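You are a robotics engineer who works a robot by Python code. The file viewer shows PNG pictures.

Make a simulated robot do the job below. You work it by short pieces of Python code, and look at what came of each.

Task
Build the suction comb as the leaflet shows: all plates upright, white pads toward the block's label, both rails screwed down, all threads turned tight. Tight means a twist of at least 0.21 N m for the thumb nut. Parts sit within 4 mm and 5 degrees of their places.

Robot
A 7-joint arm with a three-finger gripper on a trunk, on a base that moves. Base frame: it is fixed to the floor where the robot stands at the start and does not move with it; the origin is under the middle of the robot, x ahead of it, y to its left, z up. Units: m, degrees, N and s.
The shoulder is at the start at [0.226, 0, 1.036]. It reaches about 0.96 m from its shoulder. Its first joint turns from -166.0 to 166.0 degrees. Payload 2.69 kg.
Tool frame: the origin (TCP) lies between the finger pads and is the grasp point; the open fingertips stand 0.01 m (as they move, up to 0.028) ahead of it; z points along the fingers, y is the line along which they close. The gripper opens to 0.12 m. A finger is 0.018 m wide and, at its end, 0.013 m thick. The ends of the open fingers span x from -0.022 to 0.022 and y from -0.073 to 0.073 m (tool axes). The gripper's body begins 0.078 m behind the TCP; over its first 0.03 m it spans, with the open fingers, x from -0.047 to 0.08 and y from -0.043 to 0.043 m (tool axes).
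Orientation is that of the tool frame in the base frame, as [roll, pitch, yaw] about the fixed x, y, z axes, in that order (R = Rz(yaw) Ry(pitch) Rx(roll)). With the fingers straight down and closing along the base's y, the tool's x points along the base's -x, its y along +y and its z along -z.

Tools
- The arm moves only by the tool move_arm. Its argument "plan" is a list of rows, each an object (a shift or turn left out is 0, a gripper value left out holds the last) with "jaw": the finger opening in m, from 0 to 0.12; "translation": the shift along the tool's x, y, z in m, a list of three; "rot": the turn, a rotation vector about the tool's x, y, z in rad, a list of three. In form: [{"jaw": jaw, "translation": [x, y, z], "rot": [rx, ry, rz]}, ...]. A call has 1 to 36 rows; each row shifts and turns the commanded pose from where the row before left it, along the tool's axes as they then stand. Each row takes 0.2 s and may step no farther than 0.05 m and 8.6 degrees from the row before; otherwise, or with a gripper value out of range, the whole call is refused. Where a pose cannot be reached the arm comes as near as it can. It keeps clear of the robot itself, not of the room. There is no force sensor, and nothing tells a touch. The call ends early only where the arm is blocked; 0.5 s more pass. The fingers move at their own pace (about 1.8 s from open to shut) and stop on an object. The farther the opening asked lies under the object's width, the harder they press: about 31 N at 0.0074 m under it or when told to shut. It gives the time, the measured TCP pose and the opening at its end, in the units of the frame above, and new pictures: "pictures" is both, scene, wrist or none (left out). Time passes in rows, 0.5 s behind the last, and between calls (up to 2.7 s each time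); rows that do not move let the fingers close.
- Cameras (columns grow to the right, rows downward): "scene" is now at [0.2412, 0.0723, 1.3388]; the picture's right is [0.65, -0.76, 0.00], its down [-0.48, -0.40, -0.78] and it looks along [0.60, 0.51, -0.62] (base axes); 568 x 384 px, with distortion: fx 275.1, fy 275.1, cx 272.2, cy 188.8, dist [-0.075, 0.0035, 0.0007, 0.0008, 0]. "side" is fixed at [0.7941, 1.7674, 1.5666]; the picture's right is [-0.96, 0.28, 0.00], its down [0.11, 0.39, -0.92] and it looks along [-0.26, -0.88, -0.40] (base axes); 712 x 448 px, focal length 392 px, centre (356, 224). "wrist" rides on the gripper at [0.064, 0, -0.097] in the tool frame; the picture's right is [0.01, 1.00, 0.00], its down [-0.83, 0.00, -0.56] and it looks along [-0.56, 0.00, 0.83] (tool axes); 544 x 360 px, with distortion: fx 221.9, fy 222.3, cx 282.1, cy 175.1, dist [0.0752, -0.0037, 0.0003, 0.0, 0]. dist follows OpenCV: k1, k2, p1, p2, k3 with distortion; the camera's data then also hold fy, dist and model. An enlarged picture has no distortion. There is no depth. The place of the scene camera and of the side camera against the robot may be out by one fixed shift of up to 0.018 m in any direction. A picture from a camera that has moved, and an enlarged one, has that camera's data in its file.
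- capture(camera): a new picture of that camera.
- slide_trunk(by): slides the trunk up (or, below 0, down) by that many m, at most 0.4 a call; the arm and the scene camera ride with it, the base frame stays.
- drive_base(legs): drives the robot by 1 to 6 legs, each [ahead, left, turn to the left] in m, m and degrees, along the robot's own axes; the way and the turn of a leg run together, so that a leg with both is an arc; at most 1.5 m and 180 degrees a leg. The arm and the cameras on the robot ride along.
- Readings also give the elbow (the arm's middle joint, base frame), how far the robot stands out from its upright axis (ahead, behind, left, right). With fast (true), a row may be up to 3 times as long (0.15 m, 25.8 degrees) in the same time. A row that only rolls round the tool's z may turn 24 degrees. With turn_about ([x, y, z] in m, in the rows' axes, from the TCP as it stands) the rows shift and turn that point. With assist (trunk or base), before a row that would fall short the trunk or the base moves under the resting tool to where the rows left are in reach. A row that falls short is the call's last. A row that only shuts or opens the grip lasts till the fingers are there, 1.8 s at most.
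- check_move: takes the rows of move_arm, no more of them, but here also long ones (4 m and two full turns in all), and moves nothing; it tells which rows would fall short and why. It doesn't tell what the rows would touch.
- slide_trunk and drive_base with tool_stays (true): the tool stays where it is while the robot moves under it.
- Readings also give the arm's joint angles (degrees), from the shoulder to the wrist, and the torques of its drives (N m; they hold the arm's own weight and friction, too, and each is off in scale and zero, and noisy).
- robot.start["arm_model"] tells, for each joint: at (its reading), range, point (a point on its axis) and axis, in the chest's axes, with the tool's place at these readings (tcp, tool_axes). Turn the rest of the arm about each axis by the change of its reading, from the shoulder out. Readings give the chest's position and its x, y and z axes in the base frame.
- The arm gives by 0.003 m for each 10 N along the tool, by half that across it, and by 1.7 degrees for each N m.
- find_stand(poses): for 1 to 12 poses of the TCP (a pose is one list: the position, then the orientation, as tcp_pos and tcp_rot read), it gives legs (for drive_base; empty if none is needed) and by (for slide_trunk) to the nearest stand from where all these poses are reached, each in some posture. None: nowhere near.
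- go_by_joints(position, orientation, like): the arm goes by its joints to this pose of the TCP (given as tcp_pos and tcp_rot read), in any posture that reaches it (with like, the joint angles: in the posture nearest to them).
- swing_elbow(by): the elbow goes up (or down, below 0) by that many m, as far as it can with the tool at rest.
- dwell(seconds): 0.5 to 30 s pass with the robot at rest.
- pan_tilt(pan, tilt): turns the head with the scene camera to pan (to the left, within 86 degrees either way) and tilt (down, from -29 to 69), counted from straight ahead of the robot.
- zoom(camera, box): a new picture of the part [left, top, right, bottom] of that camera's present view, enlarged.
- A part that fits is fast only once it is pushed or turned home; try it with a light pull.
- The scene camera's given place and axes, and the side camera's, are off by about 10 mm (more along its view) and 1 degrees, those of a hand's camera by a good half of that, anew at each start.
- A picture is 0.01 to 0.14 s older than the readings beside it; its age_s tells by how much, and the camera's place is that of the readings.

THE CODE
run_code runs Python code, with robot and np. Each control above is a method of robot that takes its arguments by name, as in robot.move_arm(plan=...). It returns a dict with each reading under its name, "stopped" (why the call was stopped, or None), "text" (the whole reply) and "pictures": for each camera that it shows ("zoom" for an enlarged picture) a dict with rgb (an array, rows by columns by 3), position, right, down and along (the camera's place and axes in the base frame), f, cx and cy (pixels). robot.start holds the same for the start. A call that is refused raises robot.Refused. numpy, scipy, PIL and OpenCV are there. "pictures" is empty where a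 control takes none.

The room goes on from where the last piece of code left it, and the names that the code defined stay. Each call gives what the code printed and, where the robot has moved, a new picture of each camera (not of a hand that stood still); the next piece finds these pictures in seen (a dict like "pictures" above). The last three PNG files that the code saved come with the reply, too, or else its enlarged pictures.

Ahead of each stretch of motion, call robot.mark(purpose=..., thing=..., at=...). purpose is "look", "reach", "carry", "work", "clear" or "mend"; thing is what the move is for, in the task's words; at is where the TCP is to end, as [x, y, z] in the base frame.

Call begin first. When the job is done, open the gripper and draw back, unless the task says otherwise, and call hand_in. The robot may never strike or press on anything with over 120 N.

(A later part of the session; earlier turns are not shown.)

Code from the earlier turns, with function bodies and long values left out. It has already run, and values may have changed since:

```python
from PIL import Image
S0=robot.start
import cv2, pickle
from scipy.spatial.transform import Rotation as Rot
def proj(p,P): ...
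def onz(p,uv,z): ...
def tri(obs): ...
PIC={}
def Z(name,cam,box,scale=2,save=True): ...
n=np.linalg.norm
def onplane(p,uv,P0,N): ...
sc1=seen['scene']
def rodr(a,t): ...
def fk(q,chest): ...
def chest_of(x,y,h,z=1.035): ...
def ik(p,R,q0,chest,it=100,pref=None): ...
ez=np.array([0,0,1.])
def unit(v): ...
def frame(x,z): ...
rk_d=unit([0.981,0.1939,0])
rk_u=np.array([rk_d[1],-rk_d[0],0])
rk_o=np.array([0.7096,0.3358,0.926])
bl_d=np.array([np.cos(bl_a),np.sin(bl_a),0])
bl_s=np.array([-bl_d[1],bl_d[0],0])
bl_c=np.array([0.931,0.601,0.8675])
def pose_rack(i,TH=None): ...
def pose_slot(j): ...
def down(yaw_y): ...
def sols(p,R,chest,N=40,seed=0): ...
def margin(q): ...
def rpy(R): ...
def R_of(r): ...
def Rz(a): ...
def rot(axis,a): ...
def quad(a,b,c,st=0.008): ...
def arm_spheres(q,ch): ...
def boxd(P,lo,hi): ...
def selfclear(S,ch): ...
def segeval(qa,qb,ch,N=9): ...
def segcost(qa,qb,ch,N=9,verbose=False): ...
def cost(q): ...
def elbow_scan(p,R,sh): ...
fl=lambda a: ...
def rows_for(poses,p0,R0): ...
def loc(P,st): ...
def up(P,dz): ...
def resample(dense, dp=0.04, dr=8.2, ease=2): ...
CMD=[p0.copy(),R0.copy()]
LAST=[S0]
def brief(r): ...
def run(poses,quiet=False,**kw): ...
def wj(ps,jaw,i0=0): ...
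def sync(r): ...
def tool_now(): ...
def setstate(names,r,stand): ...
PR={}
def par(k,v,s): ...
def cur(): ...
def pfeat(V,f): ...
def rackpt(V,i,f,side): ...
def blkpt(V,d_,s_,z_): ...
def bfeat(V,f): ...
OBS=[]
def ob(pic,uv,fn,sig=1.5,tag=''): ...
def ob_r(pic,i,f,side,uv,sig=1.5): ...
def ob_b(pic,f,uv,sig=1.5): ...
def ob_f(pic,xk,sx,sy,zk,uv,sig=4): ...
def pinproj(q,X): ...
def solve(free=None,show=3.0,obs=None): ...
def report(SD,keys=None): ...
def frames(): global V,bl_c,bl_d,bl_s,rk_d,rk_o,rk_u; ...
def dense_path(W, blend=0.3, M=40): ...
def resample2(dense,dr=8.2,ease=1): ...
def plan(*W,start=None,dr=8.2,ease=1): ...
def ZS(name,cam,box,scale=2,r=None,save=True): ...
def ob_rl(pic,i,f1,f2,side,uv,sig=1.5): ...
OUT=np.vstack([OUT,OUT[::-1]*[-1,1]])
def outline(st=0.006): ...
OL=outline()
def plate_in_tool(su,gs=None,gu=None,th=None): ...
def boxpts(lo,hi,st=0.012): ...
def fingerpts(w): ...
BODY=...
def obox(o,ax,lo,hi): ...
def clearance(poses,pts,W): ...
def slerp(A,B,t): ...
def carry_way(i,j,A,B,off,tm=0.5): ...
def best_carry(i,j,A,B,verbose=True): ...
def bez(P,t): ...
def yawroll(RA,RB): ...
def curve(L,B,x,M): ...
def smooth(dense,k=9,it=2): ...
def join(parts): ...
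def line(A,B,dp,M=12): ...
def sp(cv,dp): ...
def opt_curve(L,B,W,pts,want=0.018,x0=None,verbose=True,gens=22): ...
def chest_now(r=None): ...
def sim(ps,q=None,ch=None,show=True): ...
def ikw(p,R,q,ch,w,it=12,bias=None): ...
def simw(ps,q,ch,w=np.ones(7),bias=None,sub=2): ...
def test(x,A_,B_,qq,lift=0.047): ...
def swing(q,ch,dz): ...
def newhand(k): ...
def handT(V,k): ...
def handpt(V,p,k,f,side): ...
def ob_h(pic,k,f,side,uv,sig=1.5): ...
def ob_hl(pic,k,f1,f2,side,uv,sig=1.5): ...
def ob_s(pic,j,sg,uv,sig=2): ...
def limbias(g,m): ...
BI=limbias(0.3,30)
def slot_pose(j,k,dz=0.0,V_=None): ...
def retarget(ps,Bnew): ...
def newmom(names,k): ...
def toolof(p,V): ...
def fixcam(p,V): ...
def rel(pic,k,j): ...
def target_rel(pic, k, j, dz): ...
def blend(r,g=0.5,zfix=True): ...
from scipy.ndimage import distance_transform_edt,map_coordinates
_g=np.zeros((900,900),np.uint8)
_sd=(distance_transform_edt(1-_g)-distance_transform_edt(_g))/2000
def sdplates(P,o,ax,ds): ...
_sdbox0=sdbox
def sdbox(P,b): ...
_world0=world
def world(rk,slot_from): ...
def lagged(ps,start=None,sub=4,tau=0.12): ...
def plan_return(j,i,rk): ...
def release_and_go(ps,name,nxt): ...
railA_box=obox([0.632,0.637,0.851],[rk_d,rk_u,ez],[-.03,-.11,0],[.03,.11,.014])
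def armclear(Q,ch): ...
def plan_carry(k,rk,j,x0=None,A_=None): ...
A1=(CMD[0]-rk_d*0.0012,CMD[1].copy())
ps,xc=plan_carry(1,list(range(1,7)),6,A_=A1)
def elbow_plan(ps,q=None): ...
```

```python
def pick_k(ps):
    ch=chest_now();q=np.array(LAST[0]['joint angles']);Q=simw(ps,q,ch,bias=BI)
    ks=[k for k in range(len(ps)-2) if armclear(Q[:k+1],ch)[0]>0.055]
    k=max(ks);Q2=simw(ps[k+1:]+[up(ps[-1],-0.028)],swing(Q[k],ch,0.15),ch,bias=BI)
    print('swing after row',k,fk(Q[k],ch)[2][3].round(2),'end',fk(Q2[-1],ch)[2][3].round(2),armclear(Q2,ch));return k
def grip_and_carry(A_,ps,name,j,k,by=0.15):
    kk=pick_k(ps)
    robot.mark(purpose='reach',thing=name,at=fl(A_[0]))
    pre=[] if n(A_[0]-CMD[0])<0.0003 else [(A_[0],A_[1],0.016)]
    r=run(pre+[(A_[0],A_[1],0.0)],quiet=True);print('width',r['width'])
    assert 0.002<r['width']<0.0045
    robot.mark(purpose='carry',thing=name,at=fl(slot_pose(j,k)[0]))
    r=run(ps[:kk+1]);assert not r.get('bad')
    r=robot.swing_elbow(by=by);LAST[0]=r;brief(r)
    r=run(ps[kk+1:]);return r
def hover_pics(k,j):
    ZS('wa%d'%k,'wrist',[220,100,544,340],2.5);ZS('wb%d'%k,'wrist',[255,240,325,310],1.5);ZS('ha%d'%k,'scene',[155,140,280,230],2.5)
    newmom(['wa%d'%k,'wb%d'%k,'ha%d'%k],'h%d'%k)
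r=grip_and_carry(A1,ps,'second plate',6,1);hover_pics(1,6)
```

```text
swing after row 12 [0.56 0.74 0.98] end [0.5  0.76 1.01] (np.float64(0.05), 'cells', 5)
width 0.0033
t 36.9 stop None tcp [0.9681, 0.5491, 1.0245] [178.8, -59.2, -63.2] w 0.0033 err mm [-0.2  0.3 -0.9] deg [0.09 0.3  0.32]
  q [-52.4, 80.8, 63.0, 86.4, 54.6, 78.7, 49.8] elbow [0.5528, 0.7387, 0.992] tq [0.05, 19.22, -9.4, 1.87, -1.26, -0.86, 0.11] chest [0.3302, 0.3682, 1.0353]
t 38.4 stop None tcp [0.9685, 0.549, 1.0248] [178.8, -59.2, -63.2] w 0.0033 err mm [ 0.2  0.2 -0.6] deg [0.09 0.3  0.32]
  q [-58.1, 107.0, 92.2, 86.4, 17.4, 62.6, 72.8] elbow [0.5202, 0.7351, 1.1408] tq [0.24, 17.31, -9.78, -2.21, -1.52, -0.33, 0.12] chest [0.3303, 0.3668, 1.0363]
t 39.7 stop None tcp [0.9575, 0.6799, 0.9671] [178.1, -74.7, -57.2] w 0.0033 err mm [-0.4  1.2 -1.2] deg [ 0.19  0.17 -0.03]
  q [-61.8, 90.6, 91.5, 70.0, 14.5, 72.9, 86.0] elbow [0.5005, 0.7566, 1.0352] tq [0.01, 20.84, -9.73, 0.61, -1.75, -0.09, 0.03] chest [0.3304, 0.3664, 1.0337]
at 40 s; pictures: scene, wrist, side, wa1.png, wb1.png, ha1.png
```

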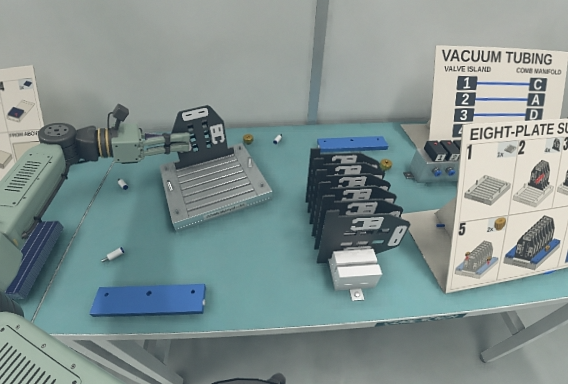

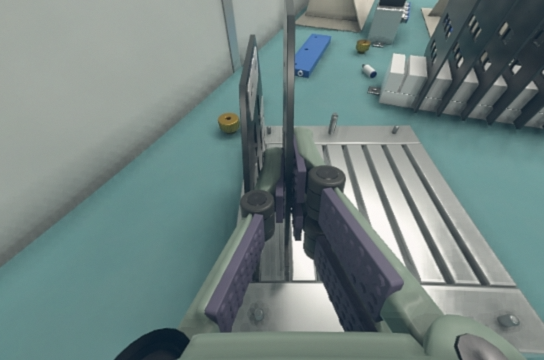

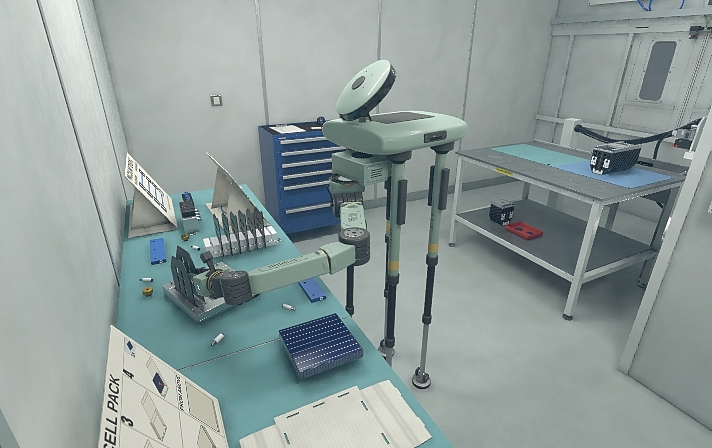

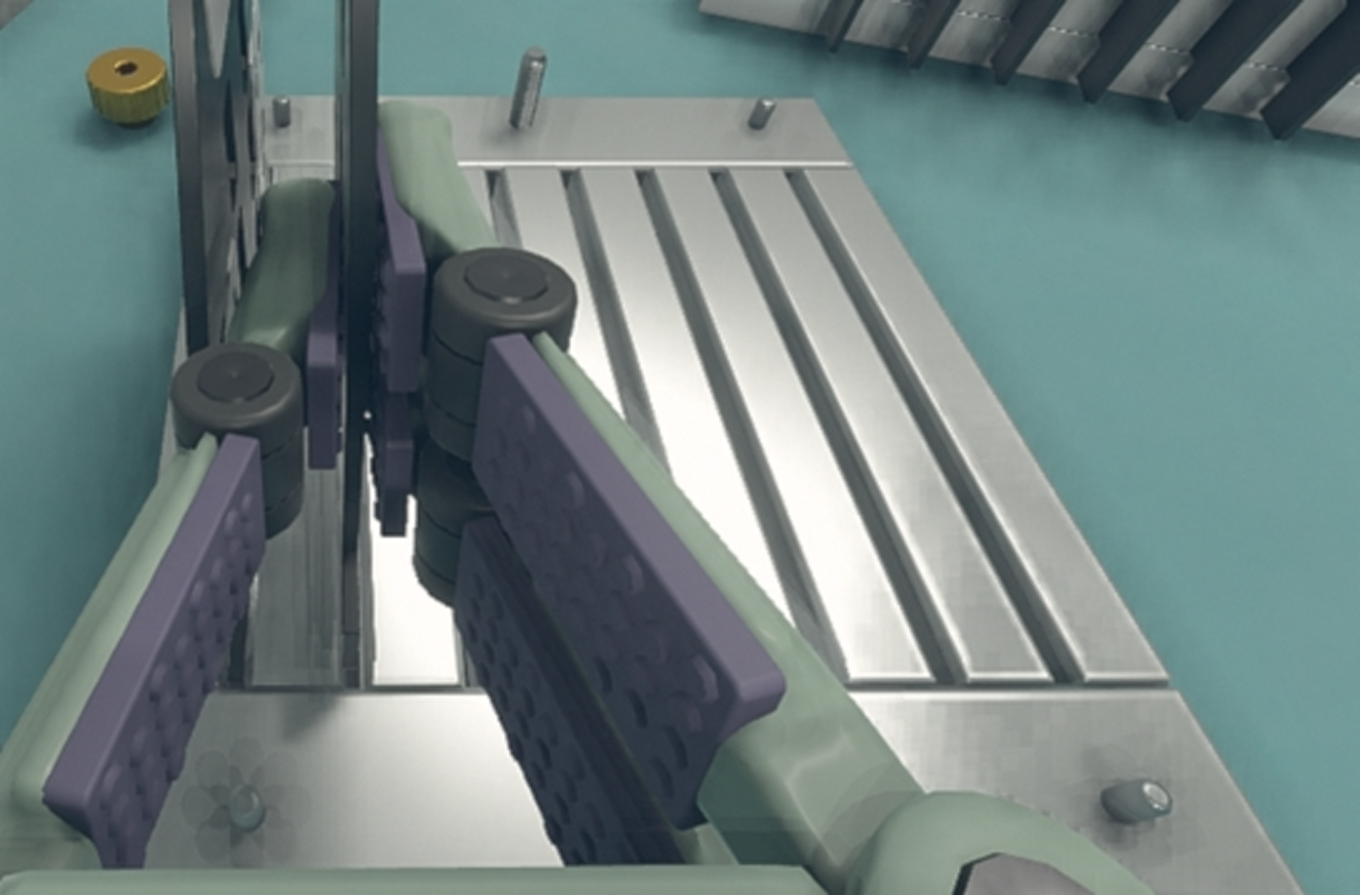

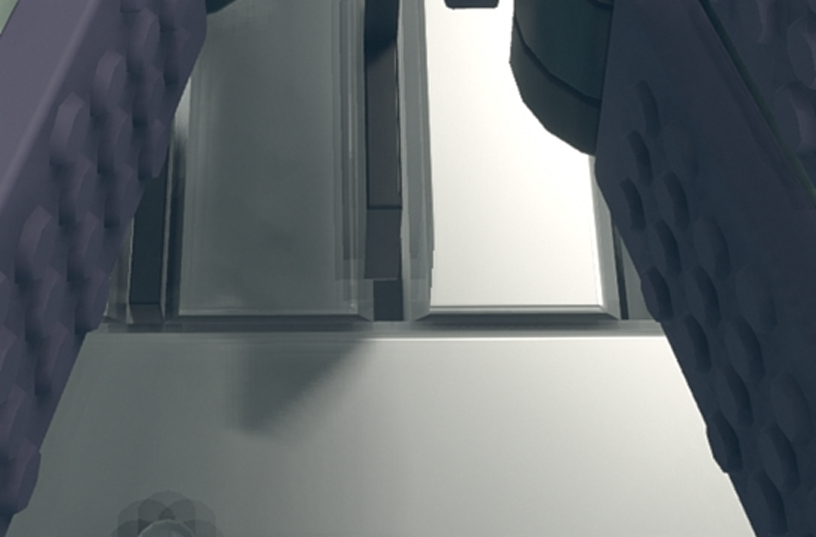

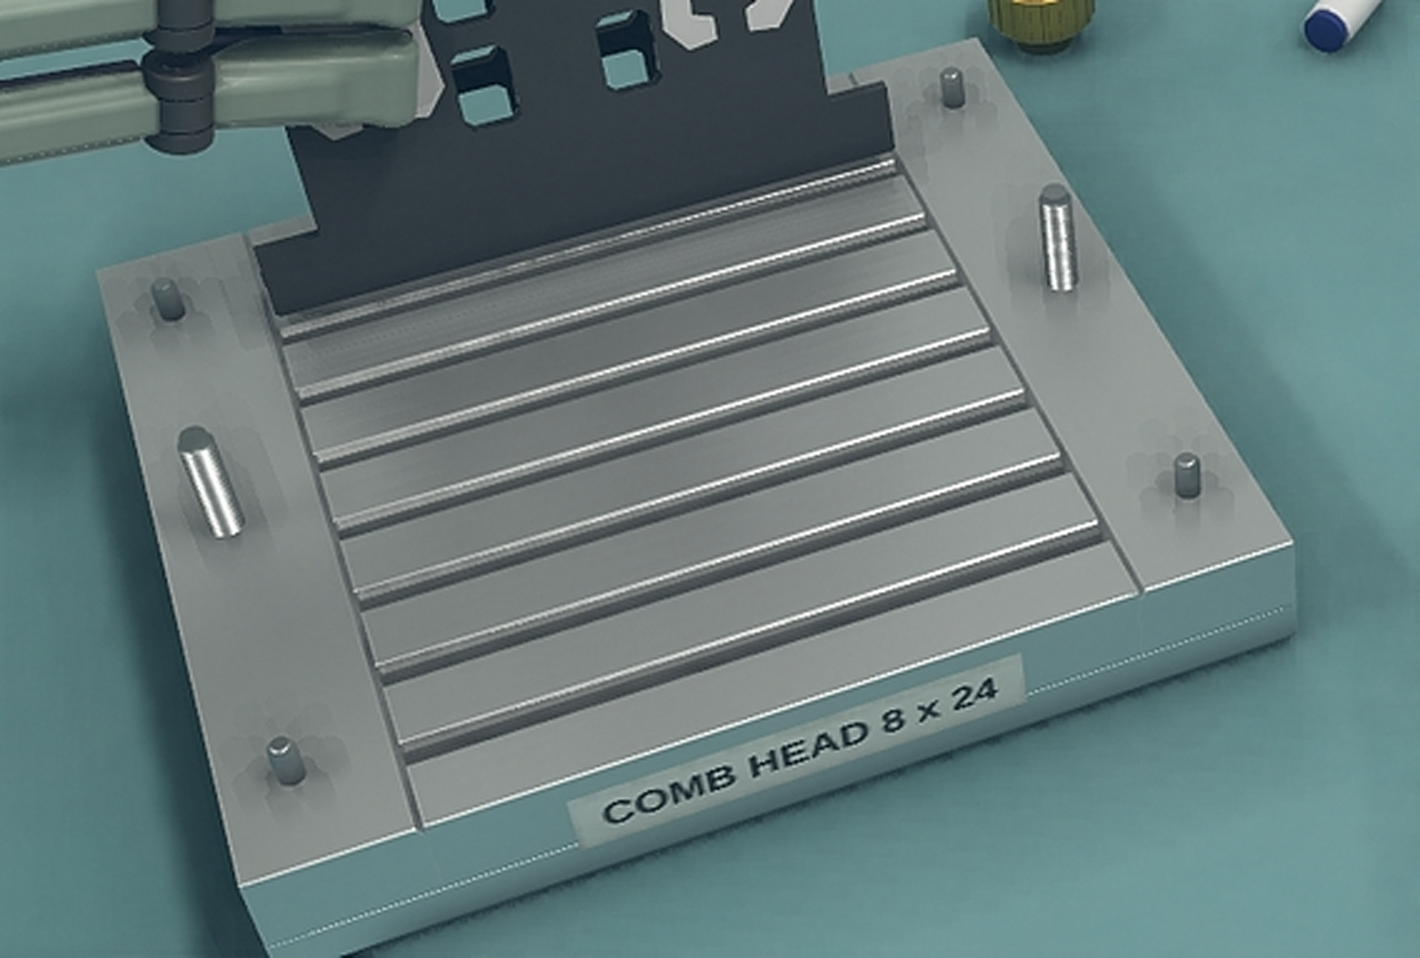

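```python
def hoverfit(k,j,wb,wa,ha):
    n0=len(OBS)
    for pic,D in (('wb%d'%k,wb),('wa%d'%k,wa),('ha%d'%k,ha)):
        for f,uv in D.items():
            if isinstance(f,tuple): ob_s(pic,f[0],f[1],uv,3)
            elif f.lstrip('-') in('to','ti','tc','sh','tip'):
                if len(uv)==4: ob_h(pic,k,f,1,uv[:2],2);ob_h(pic,k,f,-1,uv[2:],2)
                else: ob_h(pic,k,f,-1,uv,1.5)
            else: ob_b(pic,f,uv,1.5 if f[0]=='c' else 2)
    ob_hl('wa%d'%k,k,'sh','tip',1,(351,20),2);ob_hl('wa%d'%k,k,'sh','tip',-1,(380,20),2)
    fr=['hand%d'%k,'mth%d'%k,'mhh%d'%k]
    SD=solve(fr,obs=OBS[n0:]);report(SD);rel('wa%d'%k,k,j)
hoverfit(1,6,{'ti':(367,208,402,208),'to':(365,279,399,279),(6,1):(388,328),(7,1):(146,328),(5,1):(628,327)},
 {'cFR':(813,98),'sR':(534,55),'pFR':(766,104),'pBR':(281,101),'pFL':(1153,797),(3,-1):(570,166),(0,-1):(795,166),(0,1):(1072,686),(1,1):(952,687)},
 {'to':(275,317),'ti':(254,249),'tc':(317,232),'-tc':(828,98),'-ti':(887,85),'-to':(895,149),'cBL':(97,269),'cBR':(977,38),'cFL':(241,886),'cFR':(1293,542),'sL':(195,439),'sR':(1054,194),'pFL':(280,744),'pFR':(1187,459)})
seat=target_rel('wa1',1,6,0.0);print(seat[0]-CMD[0],np.degrees(Rot.from_matrix(seat[1]@CMD[1].T).as_rotvec()))
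```

```text
rms 0.96
  out wb1 slot7 [146. 328.] [-12.5  -1.9]
  out wb1 slot5 [628. 327.] [10.4 -4. ]
hand1 [-0.3 -0.7 -1.6 -7.2  4.1 -0.1] +- [0.4 0.1 0.4 6.  4.4 1.6]
mth1 [ 0.4 -0.6  0.6  0.2 -0.3 -1. ] +- [0.2 0.2 0.3 1.5 1.7 1.1]
mhh1 [ 0.5 -0.4  0.1] +- [0.5 0.3 0.5]
to d,s,z [ 0.6 77.   7.5]
-to d,s,z [ -0.7 -77.4   7.4]
tip d,s,z [  1.8  31.2 157. ]
-tip d,s,z [  1.2 -31.8 156.9]
[-0.0012 -0.0004 -0.0271] [ 0.2545 -0.5384  0.5057]
at 40 s; pictures: none, as the robot has not moved
```

```python
def newhand(k,ref):
    par('hand%d'%k,ref,np.array([.002,.0003,.002,.003,.015,.003]))
REF=np.array([-0.0005,-0.0001,-0.0018,0.001,0.002,0.003])
newhand(1,REF)
n0=min(i for i,o in enumerate(OBS) if o[0]=='wb1');OBS[:]=[o for o in OBS if not(o[0]=='wb1' and o[4] in('slot7','slot5'))]
SD=solve(['hand1','mth1','mhh1'],obs=OBS[n0:]);report(SD);rel('wa1',1,6)
def insert(k,j,name):
    seat=target_rel('wa%d'%k,k,j,0.0);dv=seat[0]-CMD[0];print('corr d,s,z',np.round([dv@bl_d,dv@bl_s,dv[2]],4),np.degrees(Rot.from_matrix(seat[1]@CMD[1].T).as_rotvec()).round(2))
    assert abs(dv@bl_d)<0.004 and abs(dv@bl_s)<0.005
    robot.mark(purpose='carry',thing=name,at=fl(seat[0]))
    h=-dv[2]
    r=run([up(seat,z) for z in (max(h-0.003,0.0225),0.0205,0.017,0.012,0.007,0.003,0.0,-0.001)])
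    ZS('wi','wrist',[235,215,355,335],1.5);ZS('hi','scene',[155,140,280,230],2)
    return r
r=insert(1,6,'second plate')
```

```text
rms 0.71
hand1 [-0.3 -0.7 -1.4 -1.3  0.9  0.7] +- [0.4 0.1 0.3 3.  3.3 1.5]
mth1 [ 0.4 -0.5  0.4 -0.3 -0.1 -0.9] +- [0.2 0.2 0.3 1.5 1.7 1.1]
mhh1 [ 0.4 -0.4  0.3] +- [0.5 0.3 0.5]
to d,s,z [ 0.6 77.1  7.4]
-to d,s,z [  0.1 -77.3   6.8]
tip d,s,z [  1.8  30.8 156.7]
-tip d,s,z [  1.6 -32.2 156.5]
corr d,s,z [-0.0012  0.0004 -0.0269] [ 0.06 -0.53  0.18]
t 41.5 stop None tcp [0.9569, 0.6792, 0.9412] [-180.0, -75.1, -58.7] w 0.0033 err mm [0.3 0.8 0.8] deg [0.06 0.07 0.12]
  q [-62.4, 87.9, 92.9, 70.9, 15.7, 71.4, 88.6] elbow [0.4968, 0.7584, 1.0267] tq [1.64, 19.7, -8.09, 1.69, -0.99, -0.15, 0.04] chest [0.3294, 0.3673, 1.0386]
at 41 s; pictures: scene, wrist, side, wi.png, hi.png
```

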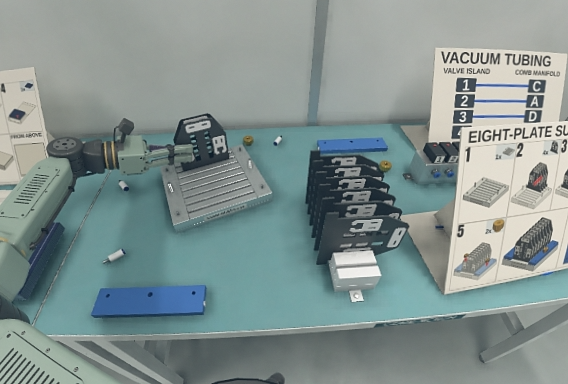

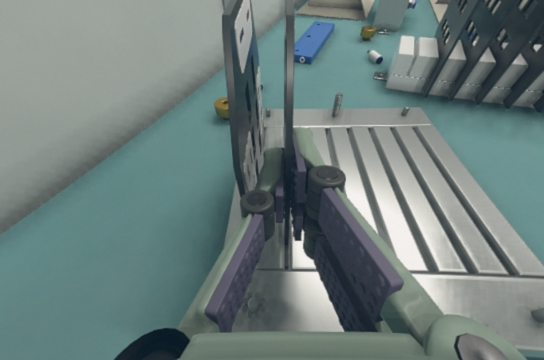

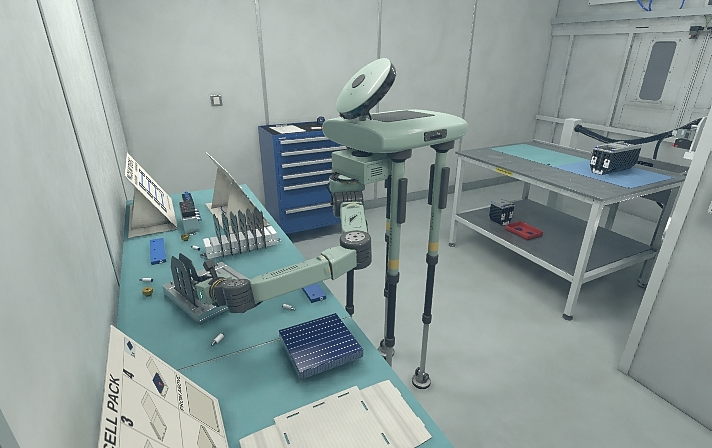

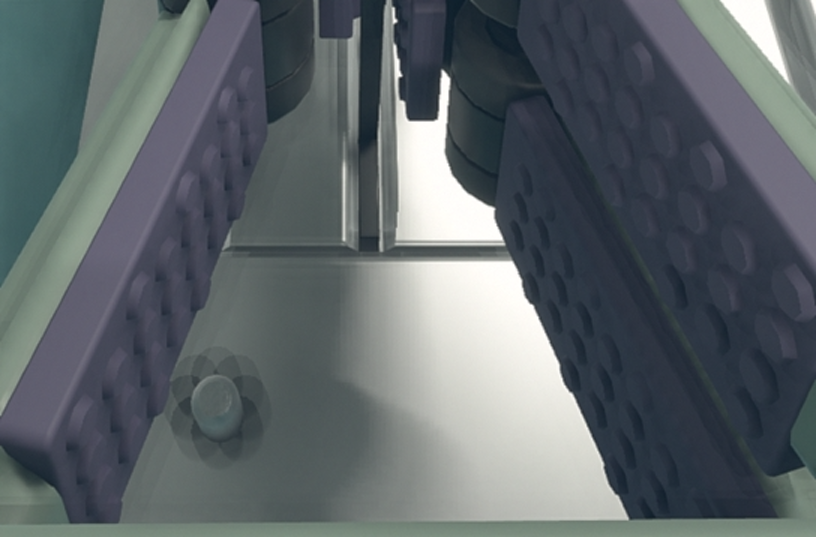

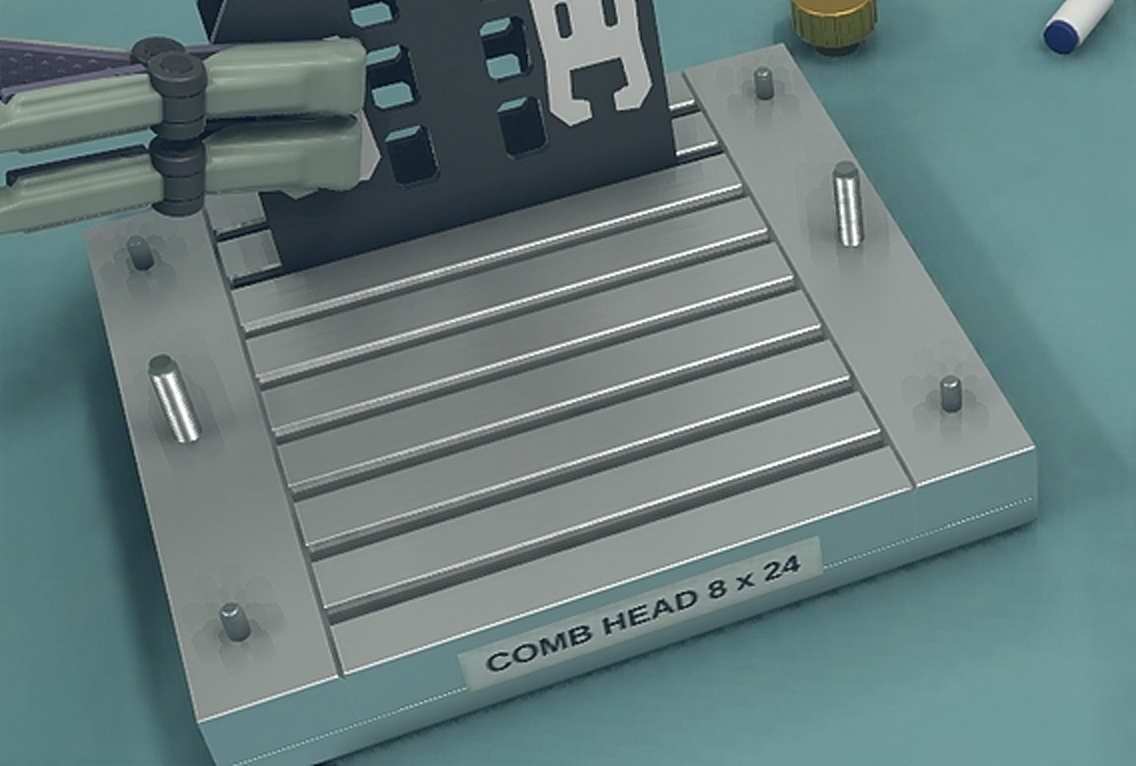

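```python
_pose_rack0=pose_rack
def pose_rack(i,TH=None):
    p,R=_pose_rack0(i,TH);return p-rk_d*0.0006,R
def strip_off():
    p=ZS('wg','wrist',[180,60,400,260],2.5,save=False)
    g=lambda im:np.diff(cv2.GaussianBlur(im[70:200,630:760].astype(np.float32).mean(2),(0,0),1.2).mean(0))
    a=g(p['rgb']);b=g(PIC['w8']['rgb'])
    sc=[np.dot(np.roll(a,-s)[35:100],b[35:100]) for s in range(-30,31)];s=int(np.argmax(sc))-30
    Image.fromarray(p['rgb'][::2,::2]).save('wg.png')
    return (s+7)/11.4/1000
REF=np.array([-0.0004,-0.0004,-0.0015,0.0,0.001,0.002])
names=['first','second','third','fourth','fifth','sixth','seventh','eighth']
def cycle(k):
    # plate k-1 is seated in slot 8-k and still held; fetch rack plate 8-k for slot 7-k
    global xc,ps
    i=8-k;j=7-k;nm=names[k]+' plate'
    blend(LAST[0],0.6,False)
    ps=plan_return(j+1,i,list(range(1,i+1)))
    t=robot.check_move(plan=rows_for(ps,*CMD))['text'];assert t.startswith('every'),t
    r=release_and_go(ps,names[k-1]+' plate',nm);assert not r.get('bad')
    dy=strip_off();print('plate off the middle by mm',round(dy*1000,1));assert abs(dy)<0.0025
    newhand(k,REF)
    A_=(CMD[0]+(CMD[1][:,1]*dy if abs(dy)>0.0008 else 0),CMD[1].copy())
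    ps,xc=plan_carry(k,list(range(1,i)),j,x0=xc,A_=A_)
    t=robot.check_move(plan=rows_for(ps,*CMD))['text'];assert t.startswith('every'),t
    r=grip_and_carry(A_,ps,nm,j,k);hover_pics(k,j)
cycle(2)
```

```text
21 start {'bplates': (0.0023, 16), 'block': (0.0304, 0), 'stud1': (0.0365, 0), 'pin11': (0.0423, 0)} 
 mid {'rplates': (0.016, 34), 'bplates': (0.0282, 0), 'rack': (0.1213, 35), 'stud-1': (0.1301, 16)} 
 end {'rplates': (0.0059, 16), 'rack': (0.0524, 31), 'leaf': (0.0664, 31), 'table': (0.1054, 31)}
elbow z [1.03 1.05 1.09 1.15 1.2  1.23 1.24 1.23 1.22 1.2  1.19] [ -8. 115.  88.  90.  70. 106.  19.]
t 47.0 stop None tcp [0.9123, 0.2931, 0.9867] [-179.9, 14.8, -79.7] w 0.0158 err mm [ 0.9 -1.2 -2.7] deg [-0.18 -0.13  0.15]
  q [-8.1, 115.3, 88.0, 90.4, 69.6, 105.8, 18.8] elbow [0.7198, 0.5336, 1.1893] tq [-0.42, 16.8, -8.37, -2.7, 0.09, 0.49, 0.1] chest [0.3307, 0.3661, 1.0359]
plate off the middle by mm 0.2
curve 0.407 [-0.011  0.035  0.029  0.045 -0.001  0.09   0.004  0.061  0.011  0.002]
18 plate {'stud-1': (0.0125, 41), 'rack': (0.0137, 0), 'block': (0.0263, 45), 'bplates': (0.0308, 45)} 
 end {'block': (0.008, 13), 'stud-1': (0.022, 0), 'bplates': (0.0222, 13), 'stud1': (0.0375, 12)} 
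 hand {'bplates': (0.0069, 69), 'rplates': (0.0113, 0), 'stud1': (0.0452, 79), 'rack': (0.0528, 0)}
swing after row 12 [0.55 0.74 0.99] end [0.47 0.76 1.  ] (np.float64(0.05), 'cells', 5)
width 0.0033
t 51.0 stop None tcp [0.9463, 0.5489, 1.039] [-180.0, -57.3, -65.4] w 0.0033 err mm [ 0.9 -0.2  1.5] deg [ 0.16 -0.03  0.22]
  q [-53.0, 79.7, 58.9, 89.3, 57.1, 83.0, 46.7] elbow [0.5469, 0.7418, 0.99] tq [-0.19, 18.71, -9.06, 1.76, -1.32, -0.94, 0.1] chest [0.3307, 0.3659, 1.036]
t 52.5 stop None tcp [0.9463, 0.5484, 1.0389] [179.8, -57.4, -65.3] w 0.0033 err mm [ 0.9 -0.7  1.4] deg [0.02 0.03 0.15]
  q [-60.9, 106.1, 87.3, 89.4, 22.2, 65.1, 68.7] elbow [0.5032, 0.7462, 1.1393] tq [-0.22, 16.41, -10.51, -2.18, -1.34, -0.37, 0.02] chest [0.331, 0.3669, 1.0382]
t 53.9 stop None tcp [0.936, 0.6658, 0.9678] [178.3, -74.9, -57.3] w 0.0033 err mm [-0.2 -0.9 -0.4] deg [-0.14  0.3   0.01]
  q [-66.3, 87.1, 87.9, 78.0, 19.8, 70.3, 82.5] elbow [0.4713, 0.7645, 1.0224] tq [-0.27, 19.56, -10.38, 1.3, -1.69, -0.12, 0.04] chest [0.3292, 0.3673, 1.0382]
at 54 s; pictures: scene, wrist, side, wa2.png, wb2.png, ha2.png
```

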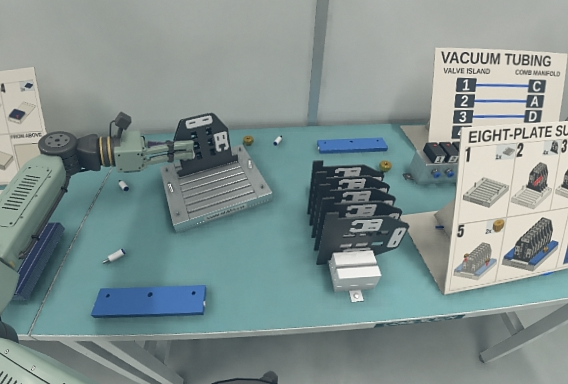

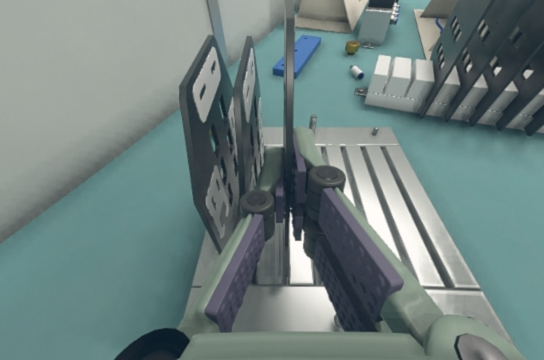

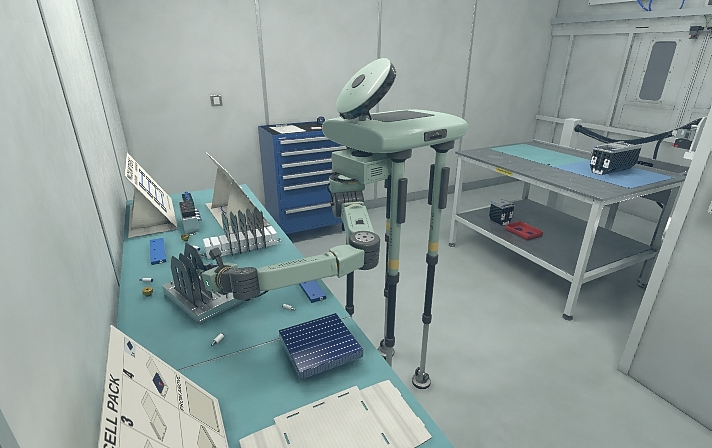

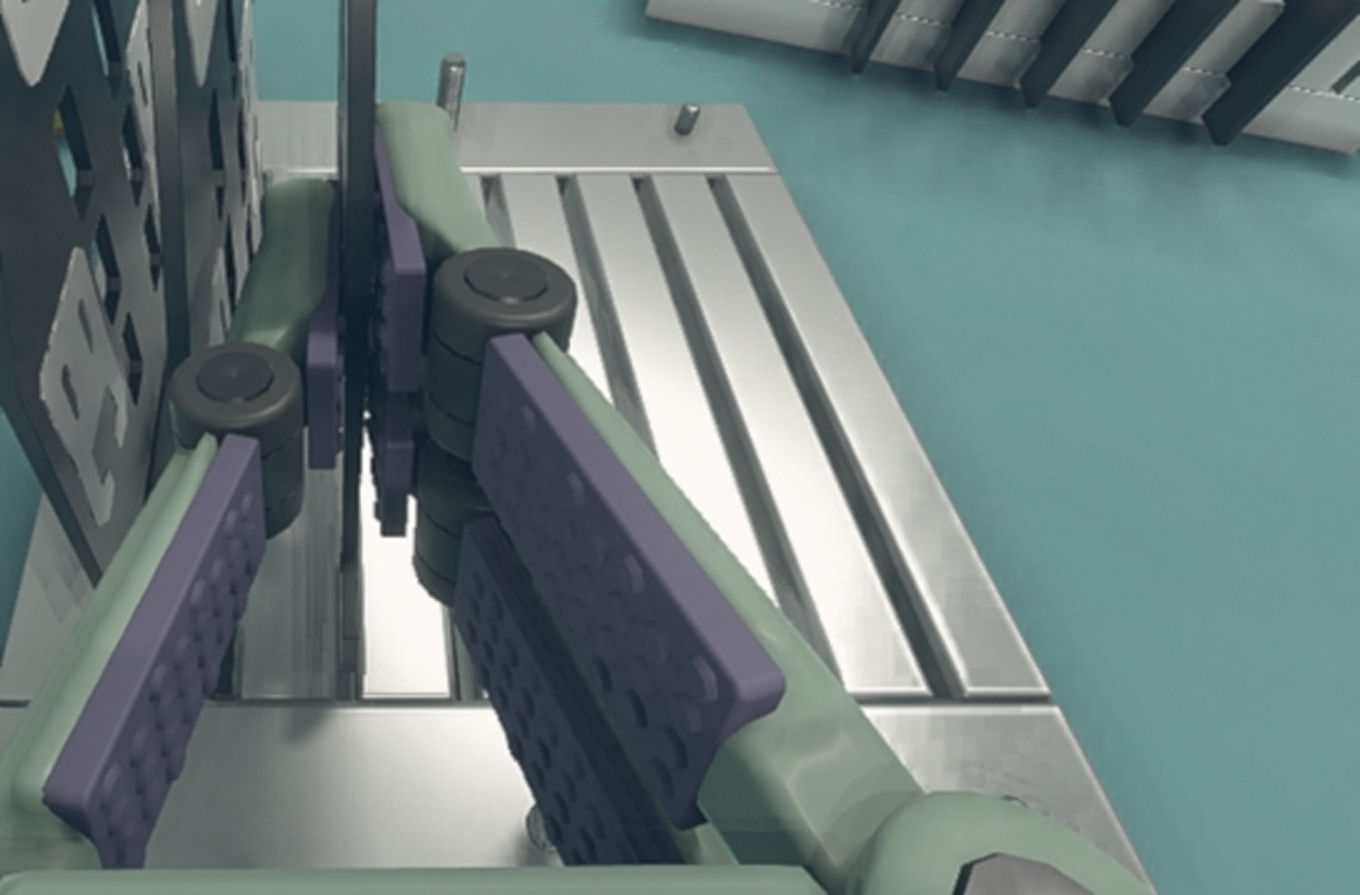

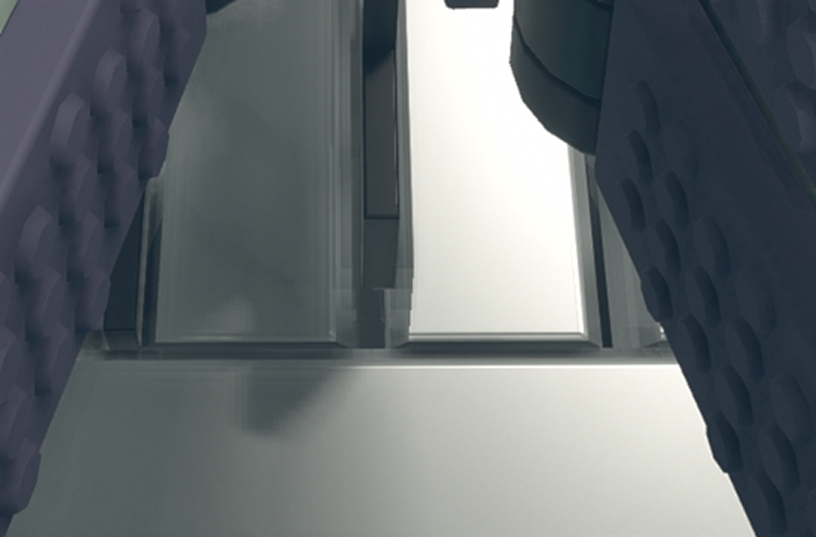

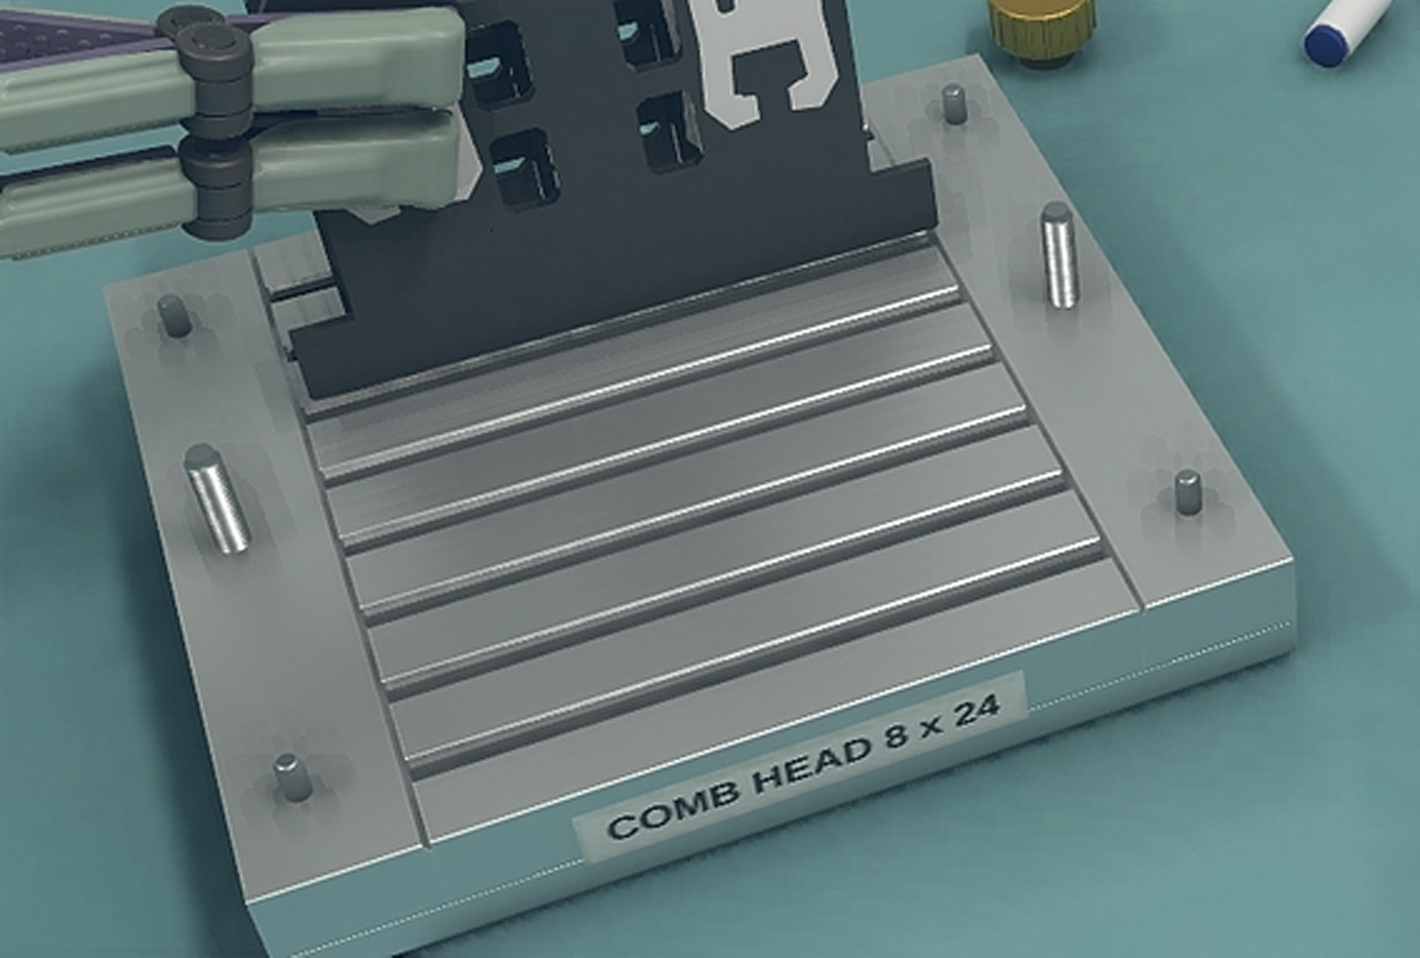

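```python
hoverfit(2,5,{'ti':(364,218,399,218),'to':(362,288,396,288),(5,1):(371,356)},
 {'cFR':(741,104),'sR':(454,61),'pFR':(691,110),(2,-1):(565,173),(0,-1):(715,173),(0,1):(947,701)},
 {'to':(311,400),'ti':(289,332),'tc':(353,316),'-tc':(871,174),'-ti':(929,160),'-to':(938,226),'cBL':(104,288),'cBR':(978,54),'cFL':(247,903),'cFR':(1293,559),'sL':(202,457),'sR':(1056,211),'pFL':(287,761),'pFR':(1188,477)})
r=insert(2,5,'third plate')
```

```text
rms 0.7
hand2 [-1.3 -0.5 -0.3 -2.  -0.4  3.6] +- [0.5 0.1 0.3 2.9 3.5 1.5]
mth2 [ 0.5 -0.6  0.1  0.6  0.7 -0.8] +- [0.2 0.3 0.4 1.6 1.9 1.3]
mhh2 [ 0.6 -0.7  0. ] +- [0.5 0.3 0.5]
to d,s,z [-0.8 75.1  6.5]
-to d,s,z [ -1.3 -79.3   6.1]
tip d,s,z [ -0.2  29.  155.9]
-tip d,s,z [ -0.4 -34.  155.7]
corr d,s,z [ 0.0005  0.0023 -0.026 ] [ 0.01 -0.34  0.17]
t 55.7 stop None tcp [0.9361, 0.667, 0.942] [179.8, -75.0, -59.0] w 0.0033 err mm [ 0.7 -1.9  0.8] deg [-0.03  0.26 -0.41]
  q [-66.4, 84.7, 88.8, 77.3, 21.3, 70.4, 84.6] elbow [0.4711, 0.7592, 1.0055] tq [-0.99, 17.84, -8.43, 1.01, -0.8, -0.31, 0.2] chest [0.3288, 0.3671, 1.0384]
at 56 s; pictures: scene, wrist, side, wi.png, hi.png
```

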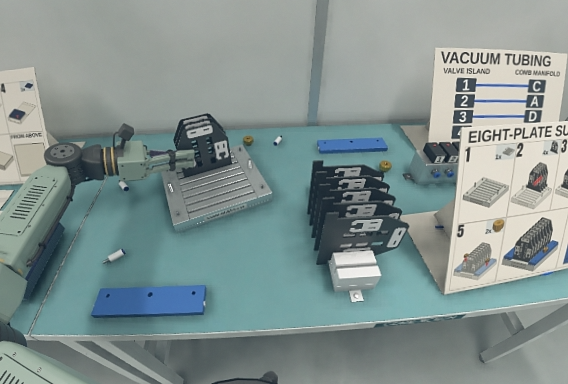

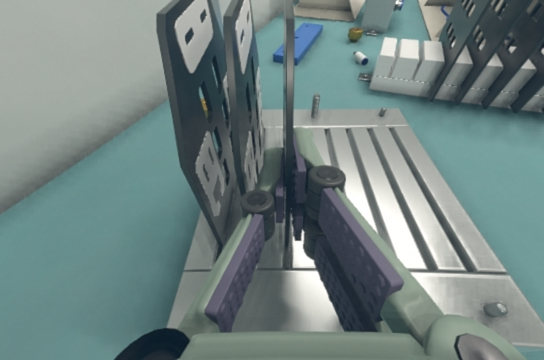

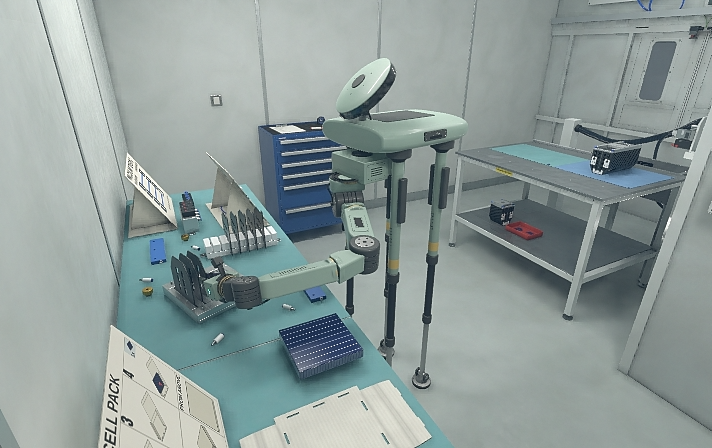

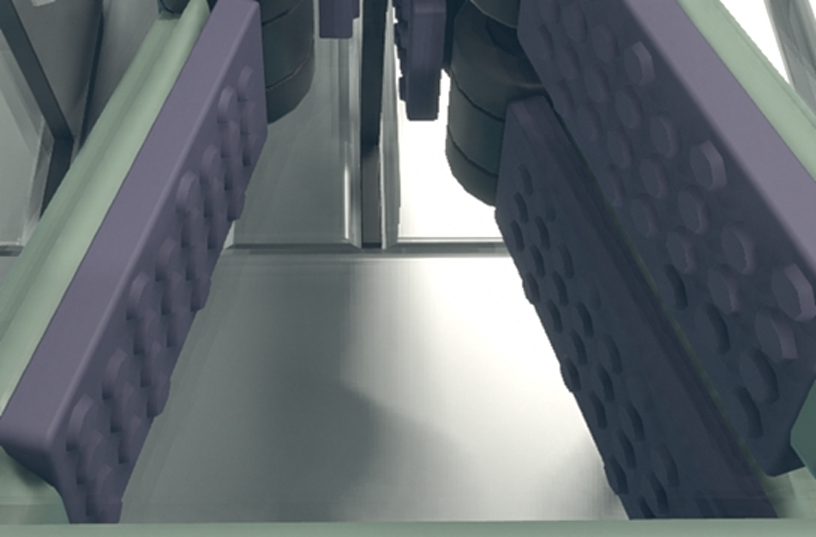

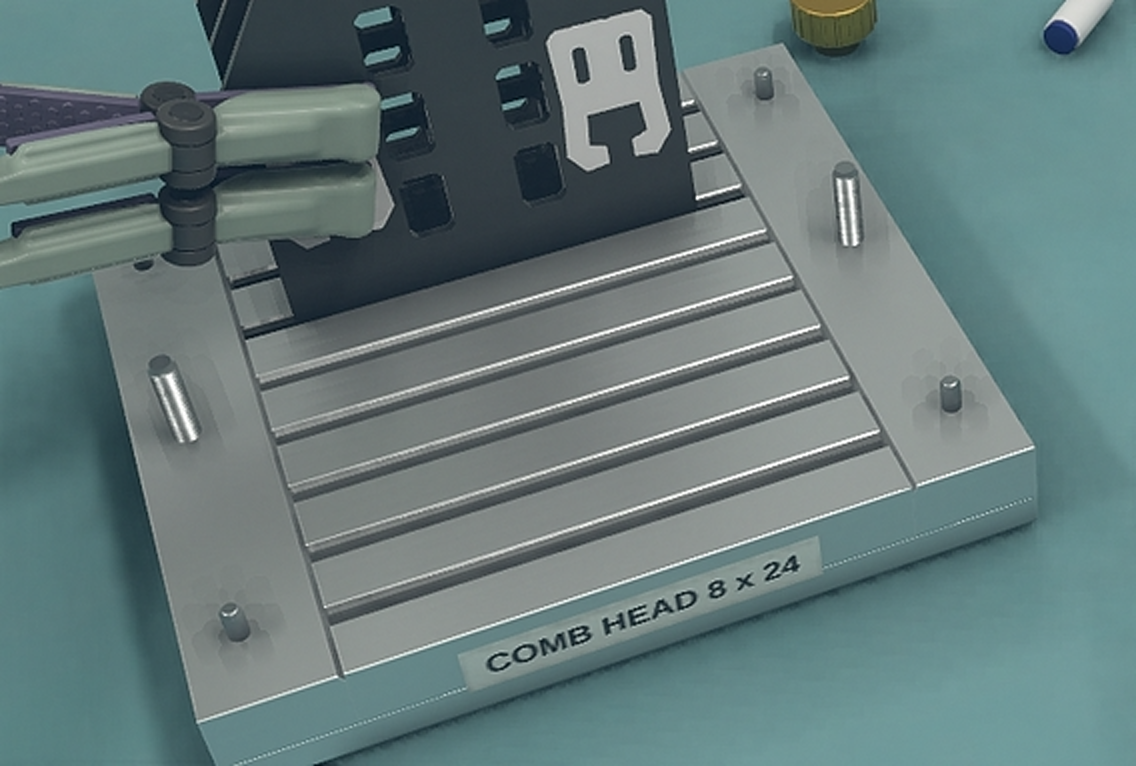

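```python
ZS('hl','scene',[430,110,530,310],2)
V=cur()
def triF(obs): return tri([(fixcam(PIC[p],cur()),uv) for p,uv in obs])
PIC['sc1']=dict(sc1,cam='scene');setstate(['sc1'],S0,0)
print(triF([('sc1',(214,85)),('s_leaf',(930,285))]))
for i in (5,4,3,2,1):
    print(i,clearance([pose_rack(i),up(pose_rack(i),0.03),up(pose_rack(i),0.06)],BODY,{}))
```

```text
(array([0.8464, 0.1442, 1.1172]), [0.0015, 0.0015])
5 {'leaf': (0.0448, 1)}
4 {'leaf': (0.0217, 1)}
3 {'leaf': (0.0188, 0)}
2 {'leaf': (0.0219, 0)}
1 {'leaf': (0.0388, 0)}
at 56 s; pictures: hl.png
```

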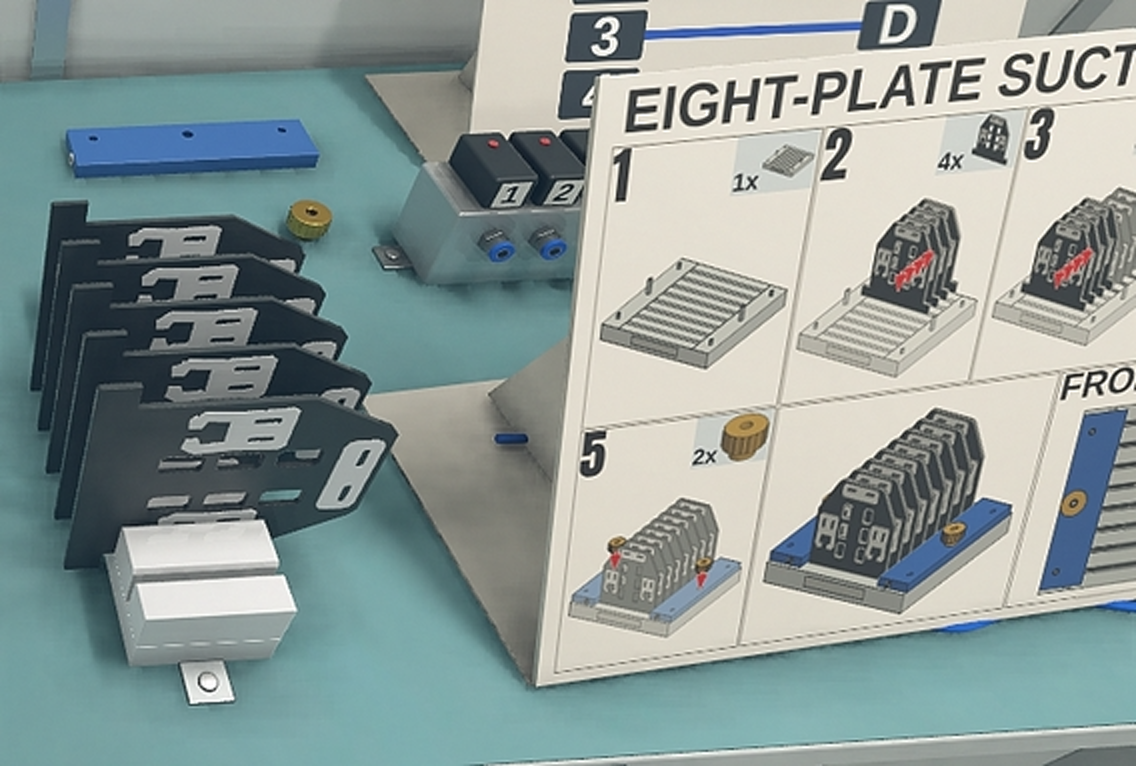

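```python
_strip0=strip_off
def strip_off():
    ZS('hg','scene',[330,60,530,260],1.5);return _strip0()
cycle(3)
```

```text
21 start {'bplates': (0.0028, 0), 'stud1': (0.0199, 0), 'block': (0.0312, 0), 'cells': (0.0467, 0)} 
 mid {'rplates': (0.016, 34), 'bplates': (0.029, 0), 'leaf': (0.1139, 35), 'rack': (0.1214, 35)} 
 end {'rplates': (0.0059, 16), 'leaf': (0.0435, 16), 'rack': (0.0524, 31), 'table': (0.1054, 31)}
elbow z [1.01 1.03 1.08 1.14 1.19 1.22 1.23 1.23 1.22 1.2  1.19] [-10. 115.  85.  97.  68. 106.  14.]
t 61.3 stop None tcp [0.8812, 0.288, 0.9881] [179.9, 15.1, -79.7] w 0.0159 err mm [ 1.3 -0.7 -1.3] deg [0.08 0.11 0.21]
  q [-10.0, 117.1, 87.1, 96.3, 66.5, 104.4, 14.8] elbow [0.713, 0.5434, 1.2019] tq [-0.51, 15.32, -7.81, -3.42, 0.14, 0.49, 0.14] chest [0.3309, 0.3688, 1.0357]
plate off the middle by mm 1.1
curve 0.393 [ 0.009  0.003  0.032 -0.038  0.01   0.073 -0.006  0.029  0.012 -0.   ]
17 plate {'stud-1': (0.0129, 41), 'rack': (0.0137, 0), 'pin-1-1': (0.0167, 30), 'block': (0.0177, 41)} 
 end {'block': (0.008, 13), 'stud-1': (0.0107, 0), 'stud1': (0.0207, 13), 'bplates': (0.0226, 13)} 
 hand {'bplates': (0.0074, 75), 'rplates': (0.0104, 0), 'leaf': (0.0424, 8), 'stud1': (0.0437, 75)}
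swing after row 12 [0.5  0.75 0.96] end [0.45 0.76 0.99] (np.float64(0.045), 'cells', 4)
width 0.003
t 65.3 stop None tcp [0.8901, 0.5674, 1.0215] [-179.9, -57.3, -63.8] w 0.003 err mm [-1.4  0.1  0.7] deg [ 0.26 -0.03  0.31]
  q [-62.0, 75.7, 59.1, 98.5, 57.0, 83.5, 45.2] elbow [0.4942, 0.7517, 0.9615] tq [-0.44, 16.06, -8.49, 2.02, -1.08, -1.09, 0.08] chest [0.3309, 0.3687, 1.0358]
t 66.7 stop None tcp [0.8906, 0.5672, 1.0211] [179.9, -57.4, -63.7] w 0.003 err mm [-0.9 -0.1  0.3] deg [0.12 0.02 0.24]
  q [-70.8, 102.0, 83.9, 98.6, 26.4, 64.7, 66.7] elbow [0.4437, 0.7562, 1.1126] tq [-0.27, 15.21, -10.29, -1.98, -1.33, -0.44, 0.03] chest [0.3311, 0.369, 1.0356]
t 67.8 stop None tcp [0.9161, 0.6529, 0.967] [179.5, -74.9, -58.1] w 0.003 err mm [ 0.7 -1.3 -1.2] deg [0.03 0.04 0.37]
  q [-70.3, 84.9, 85.8, 84.3, 23.3, 68.4, 79.7] elbow [0.4476, 0.767, 1.0097] tq [-0.44, 18.65, -10.16, 1.67, -1.68, -0.27, 0.03] chest [0.3302, 0.367, 1.0385]
at 68 s; pictures: scene, wrist, side, wa3.png, wb3.png, ha3.png
```

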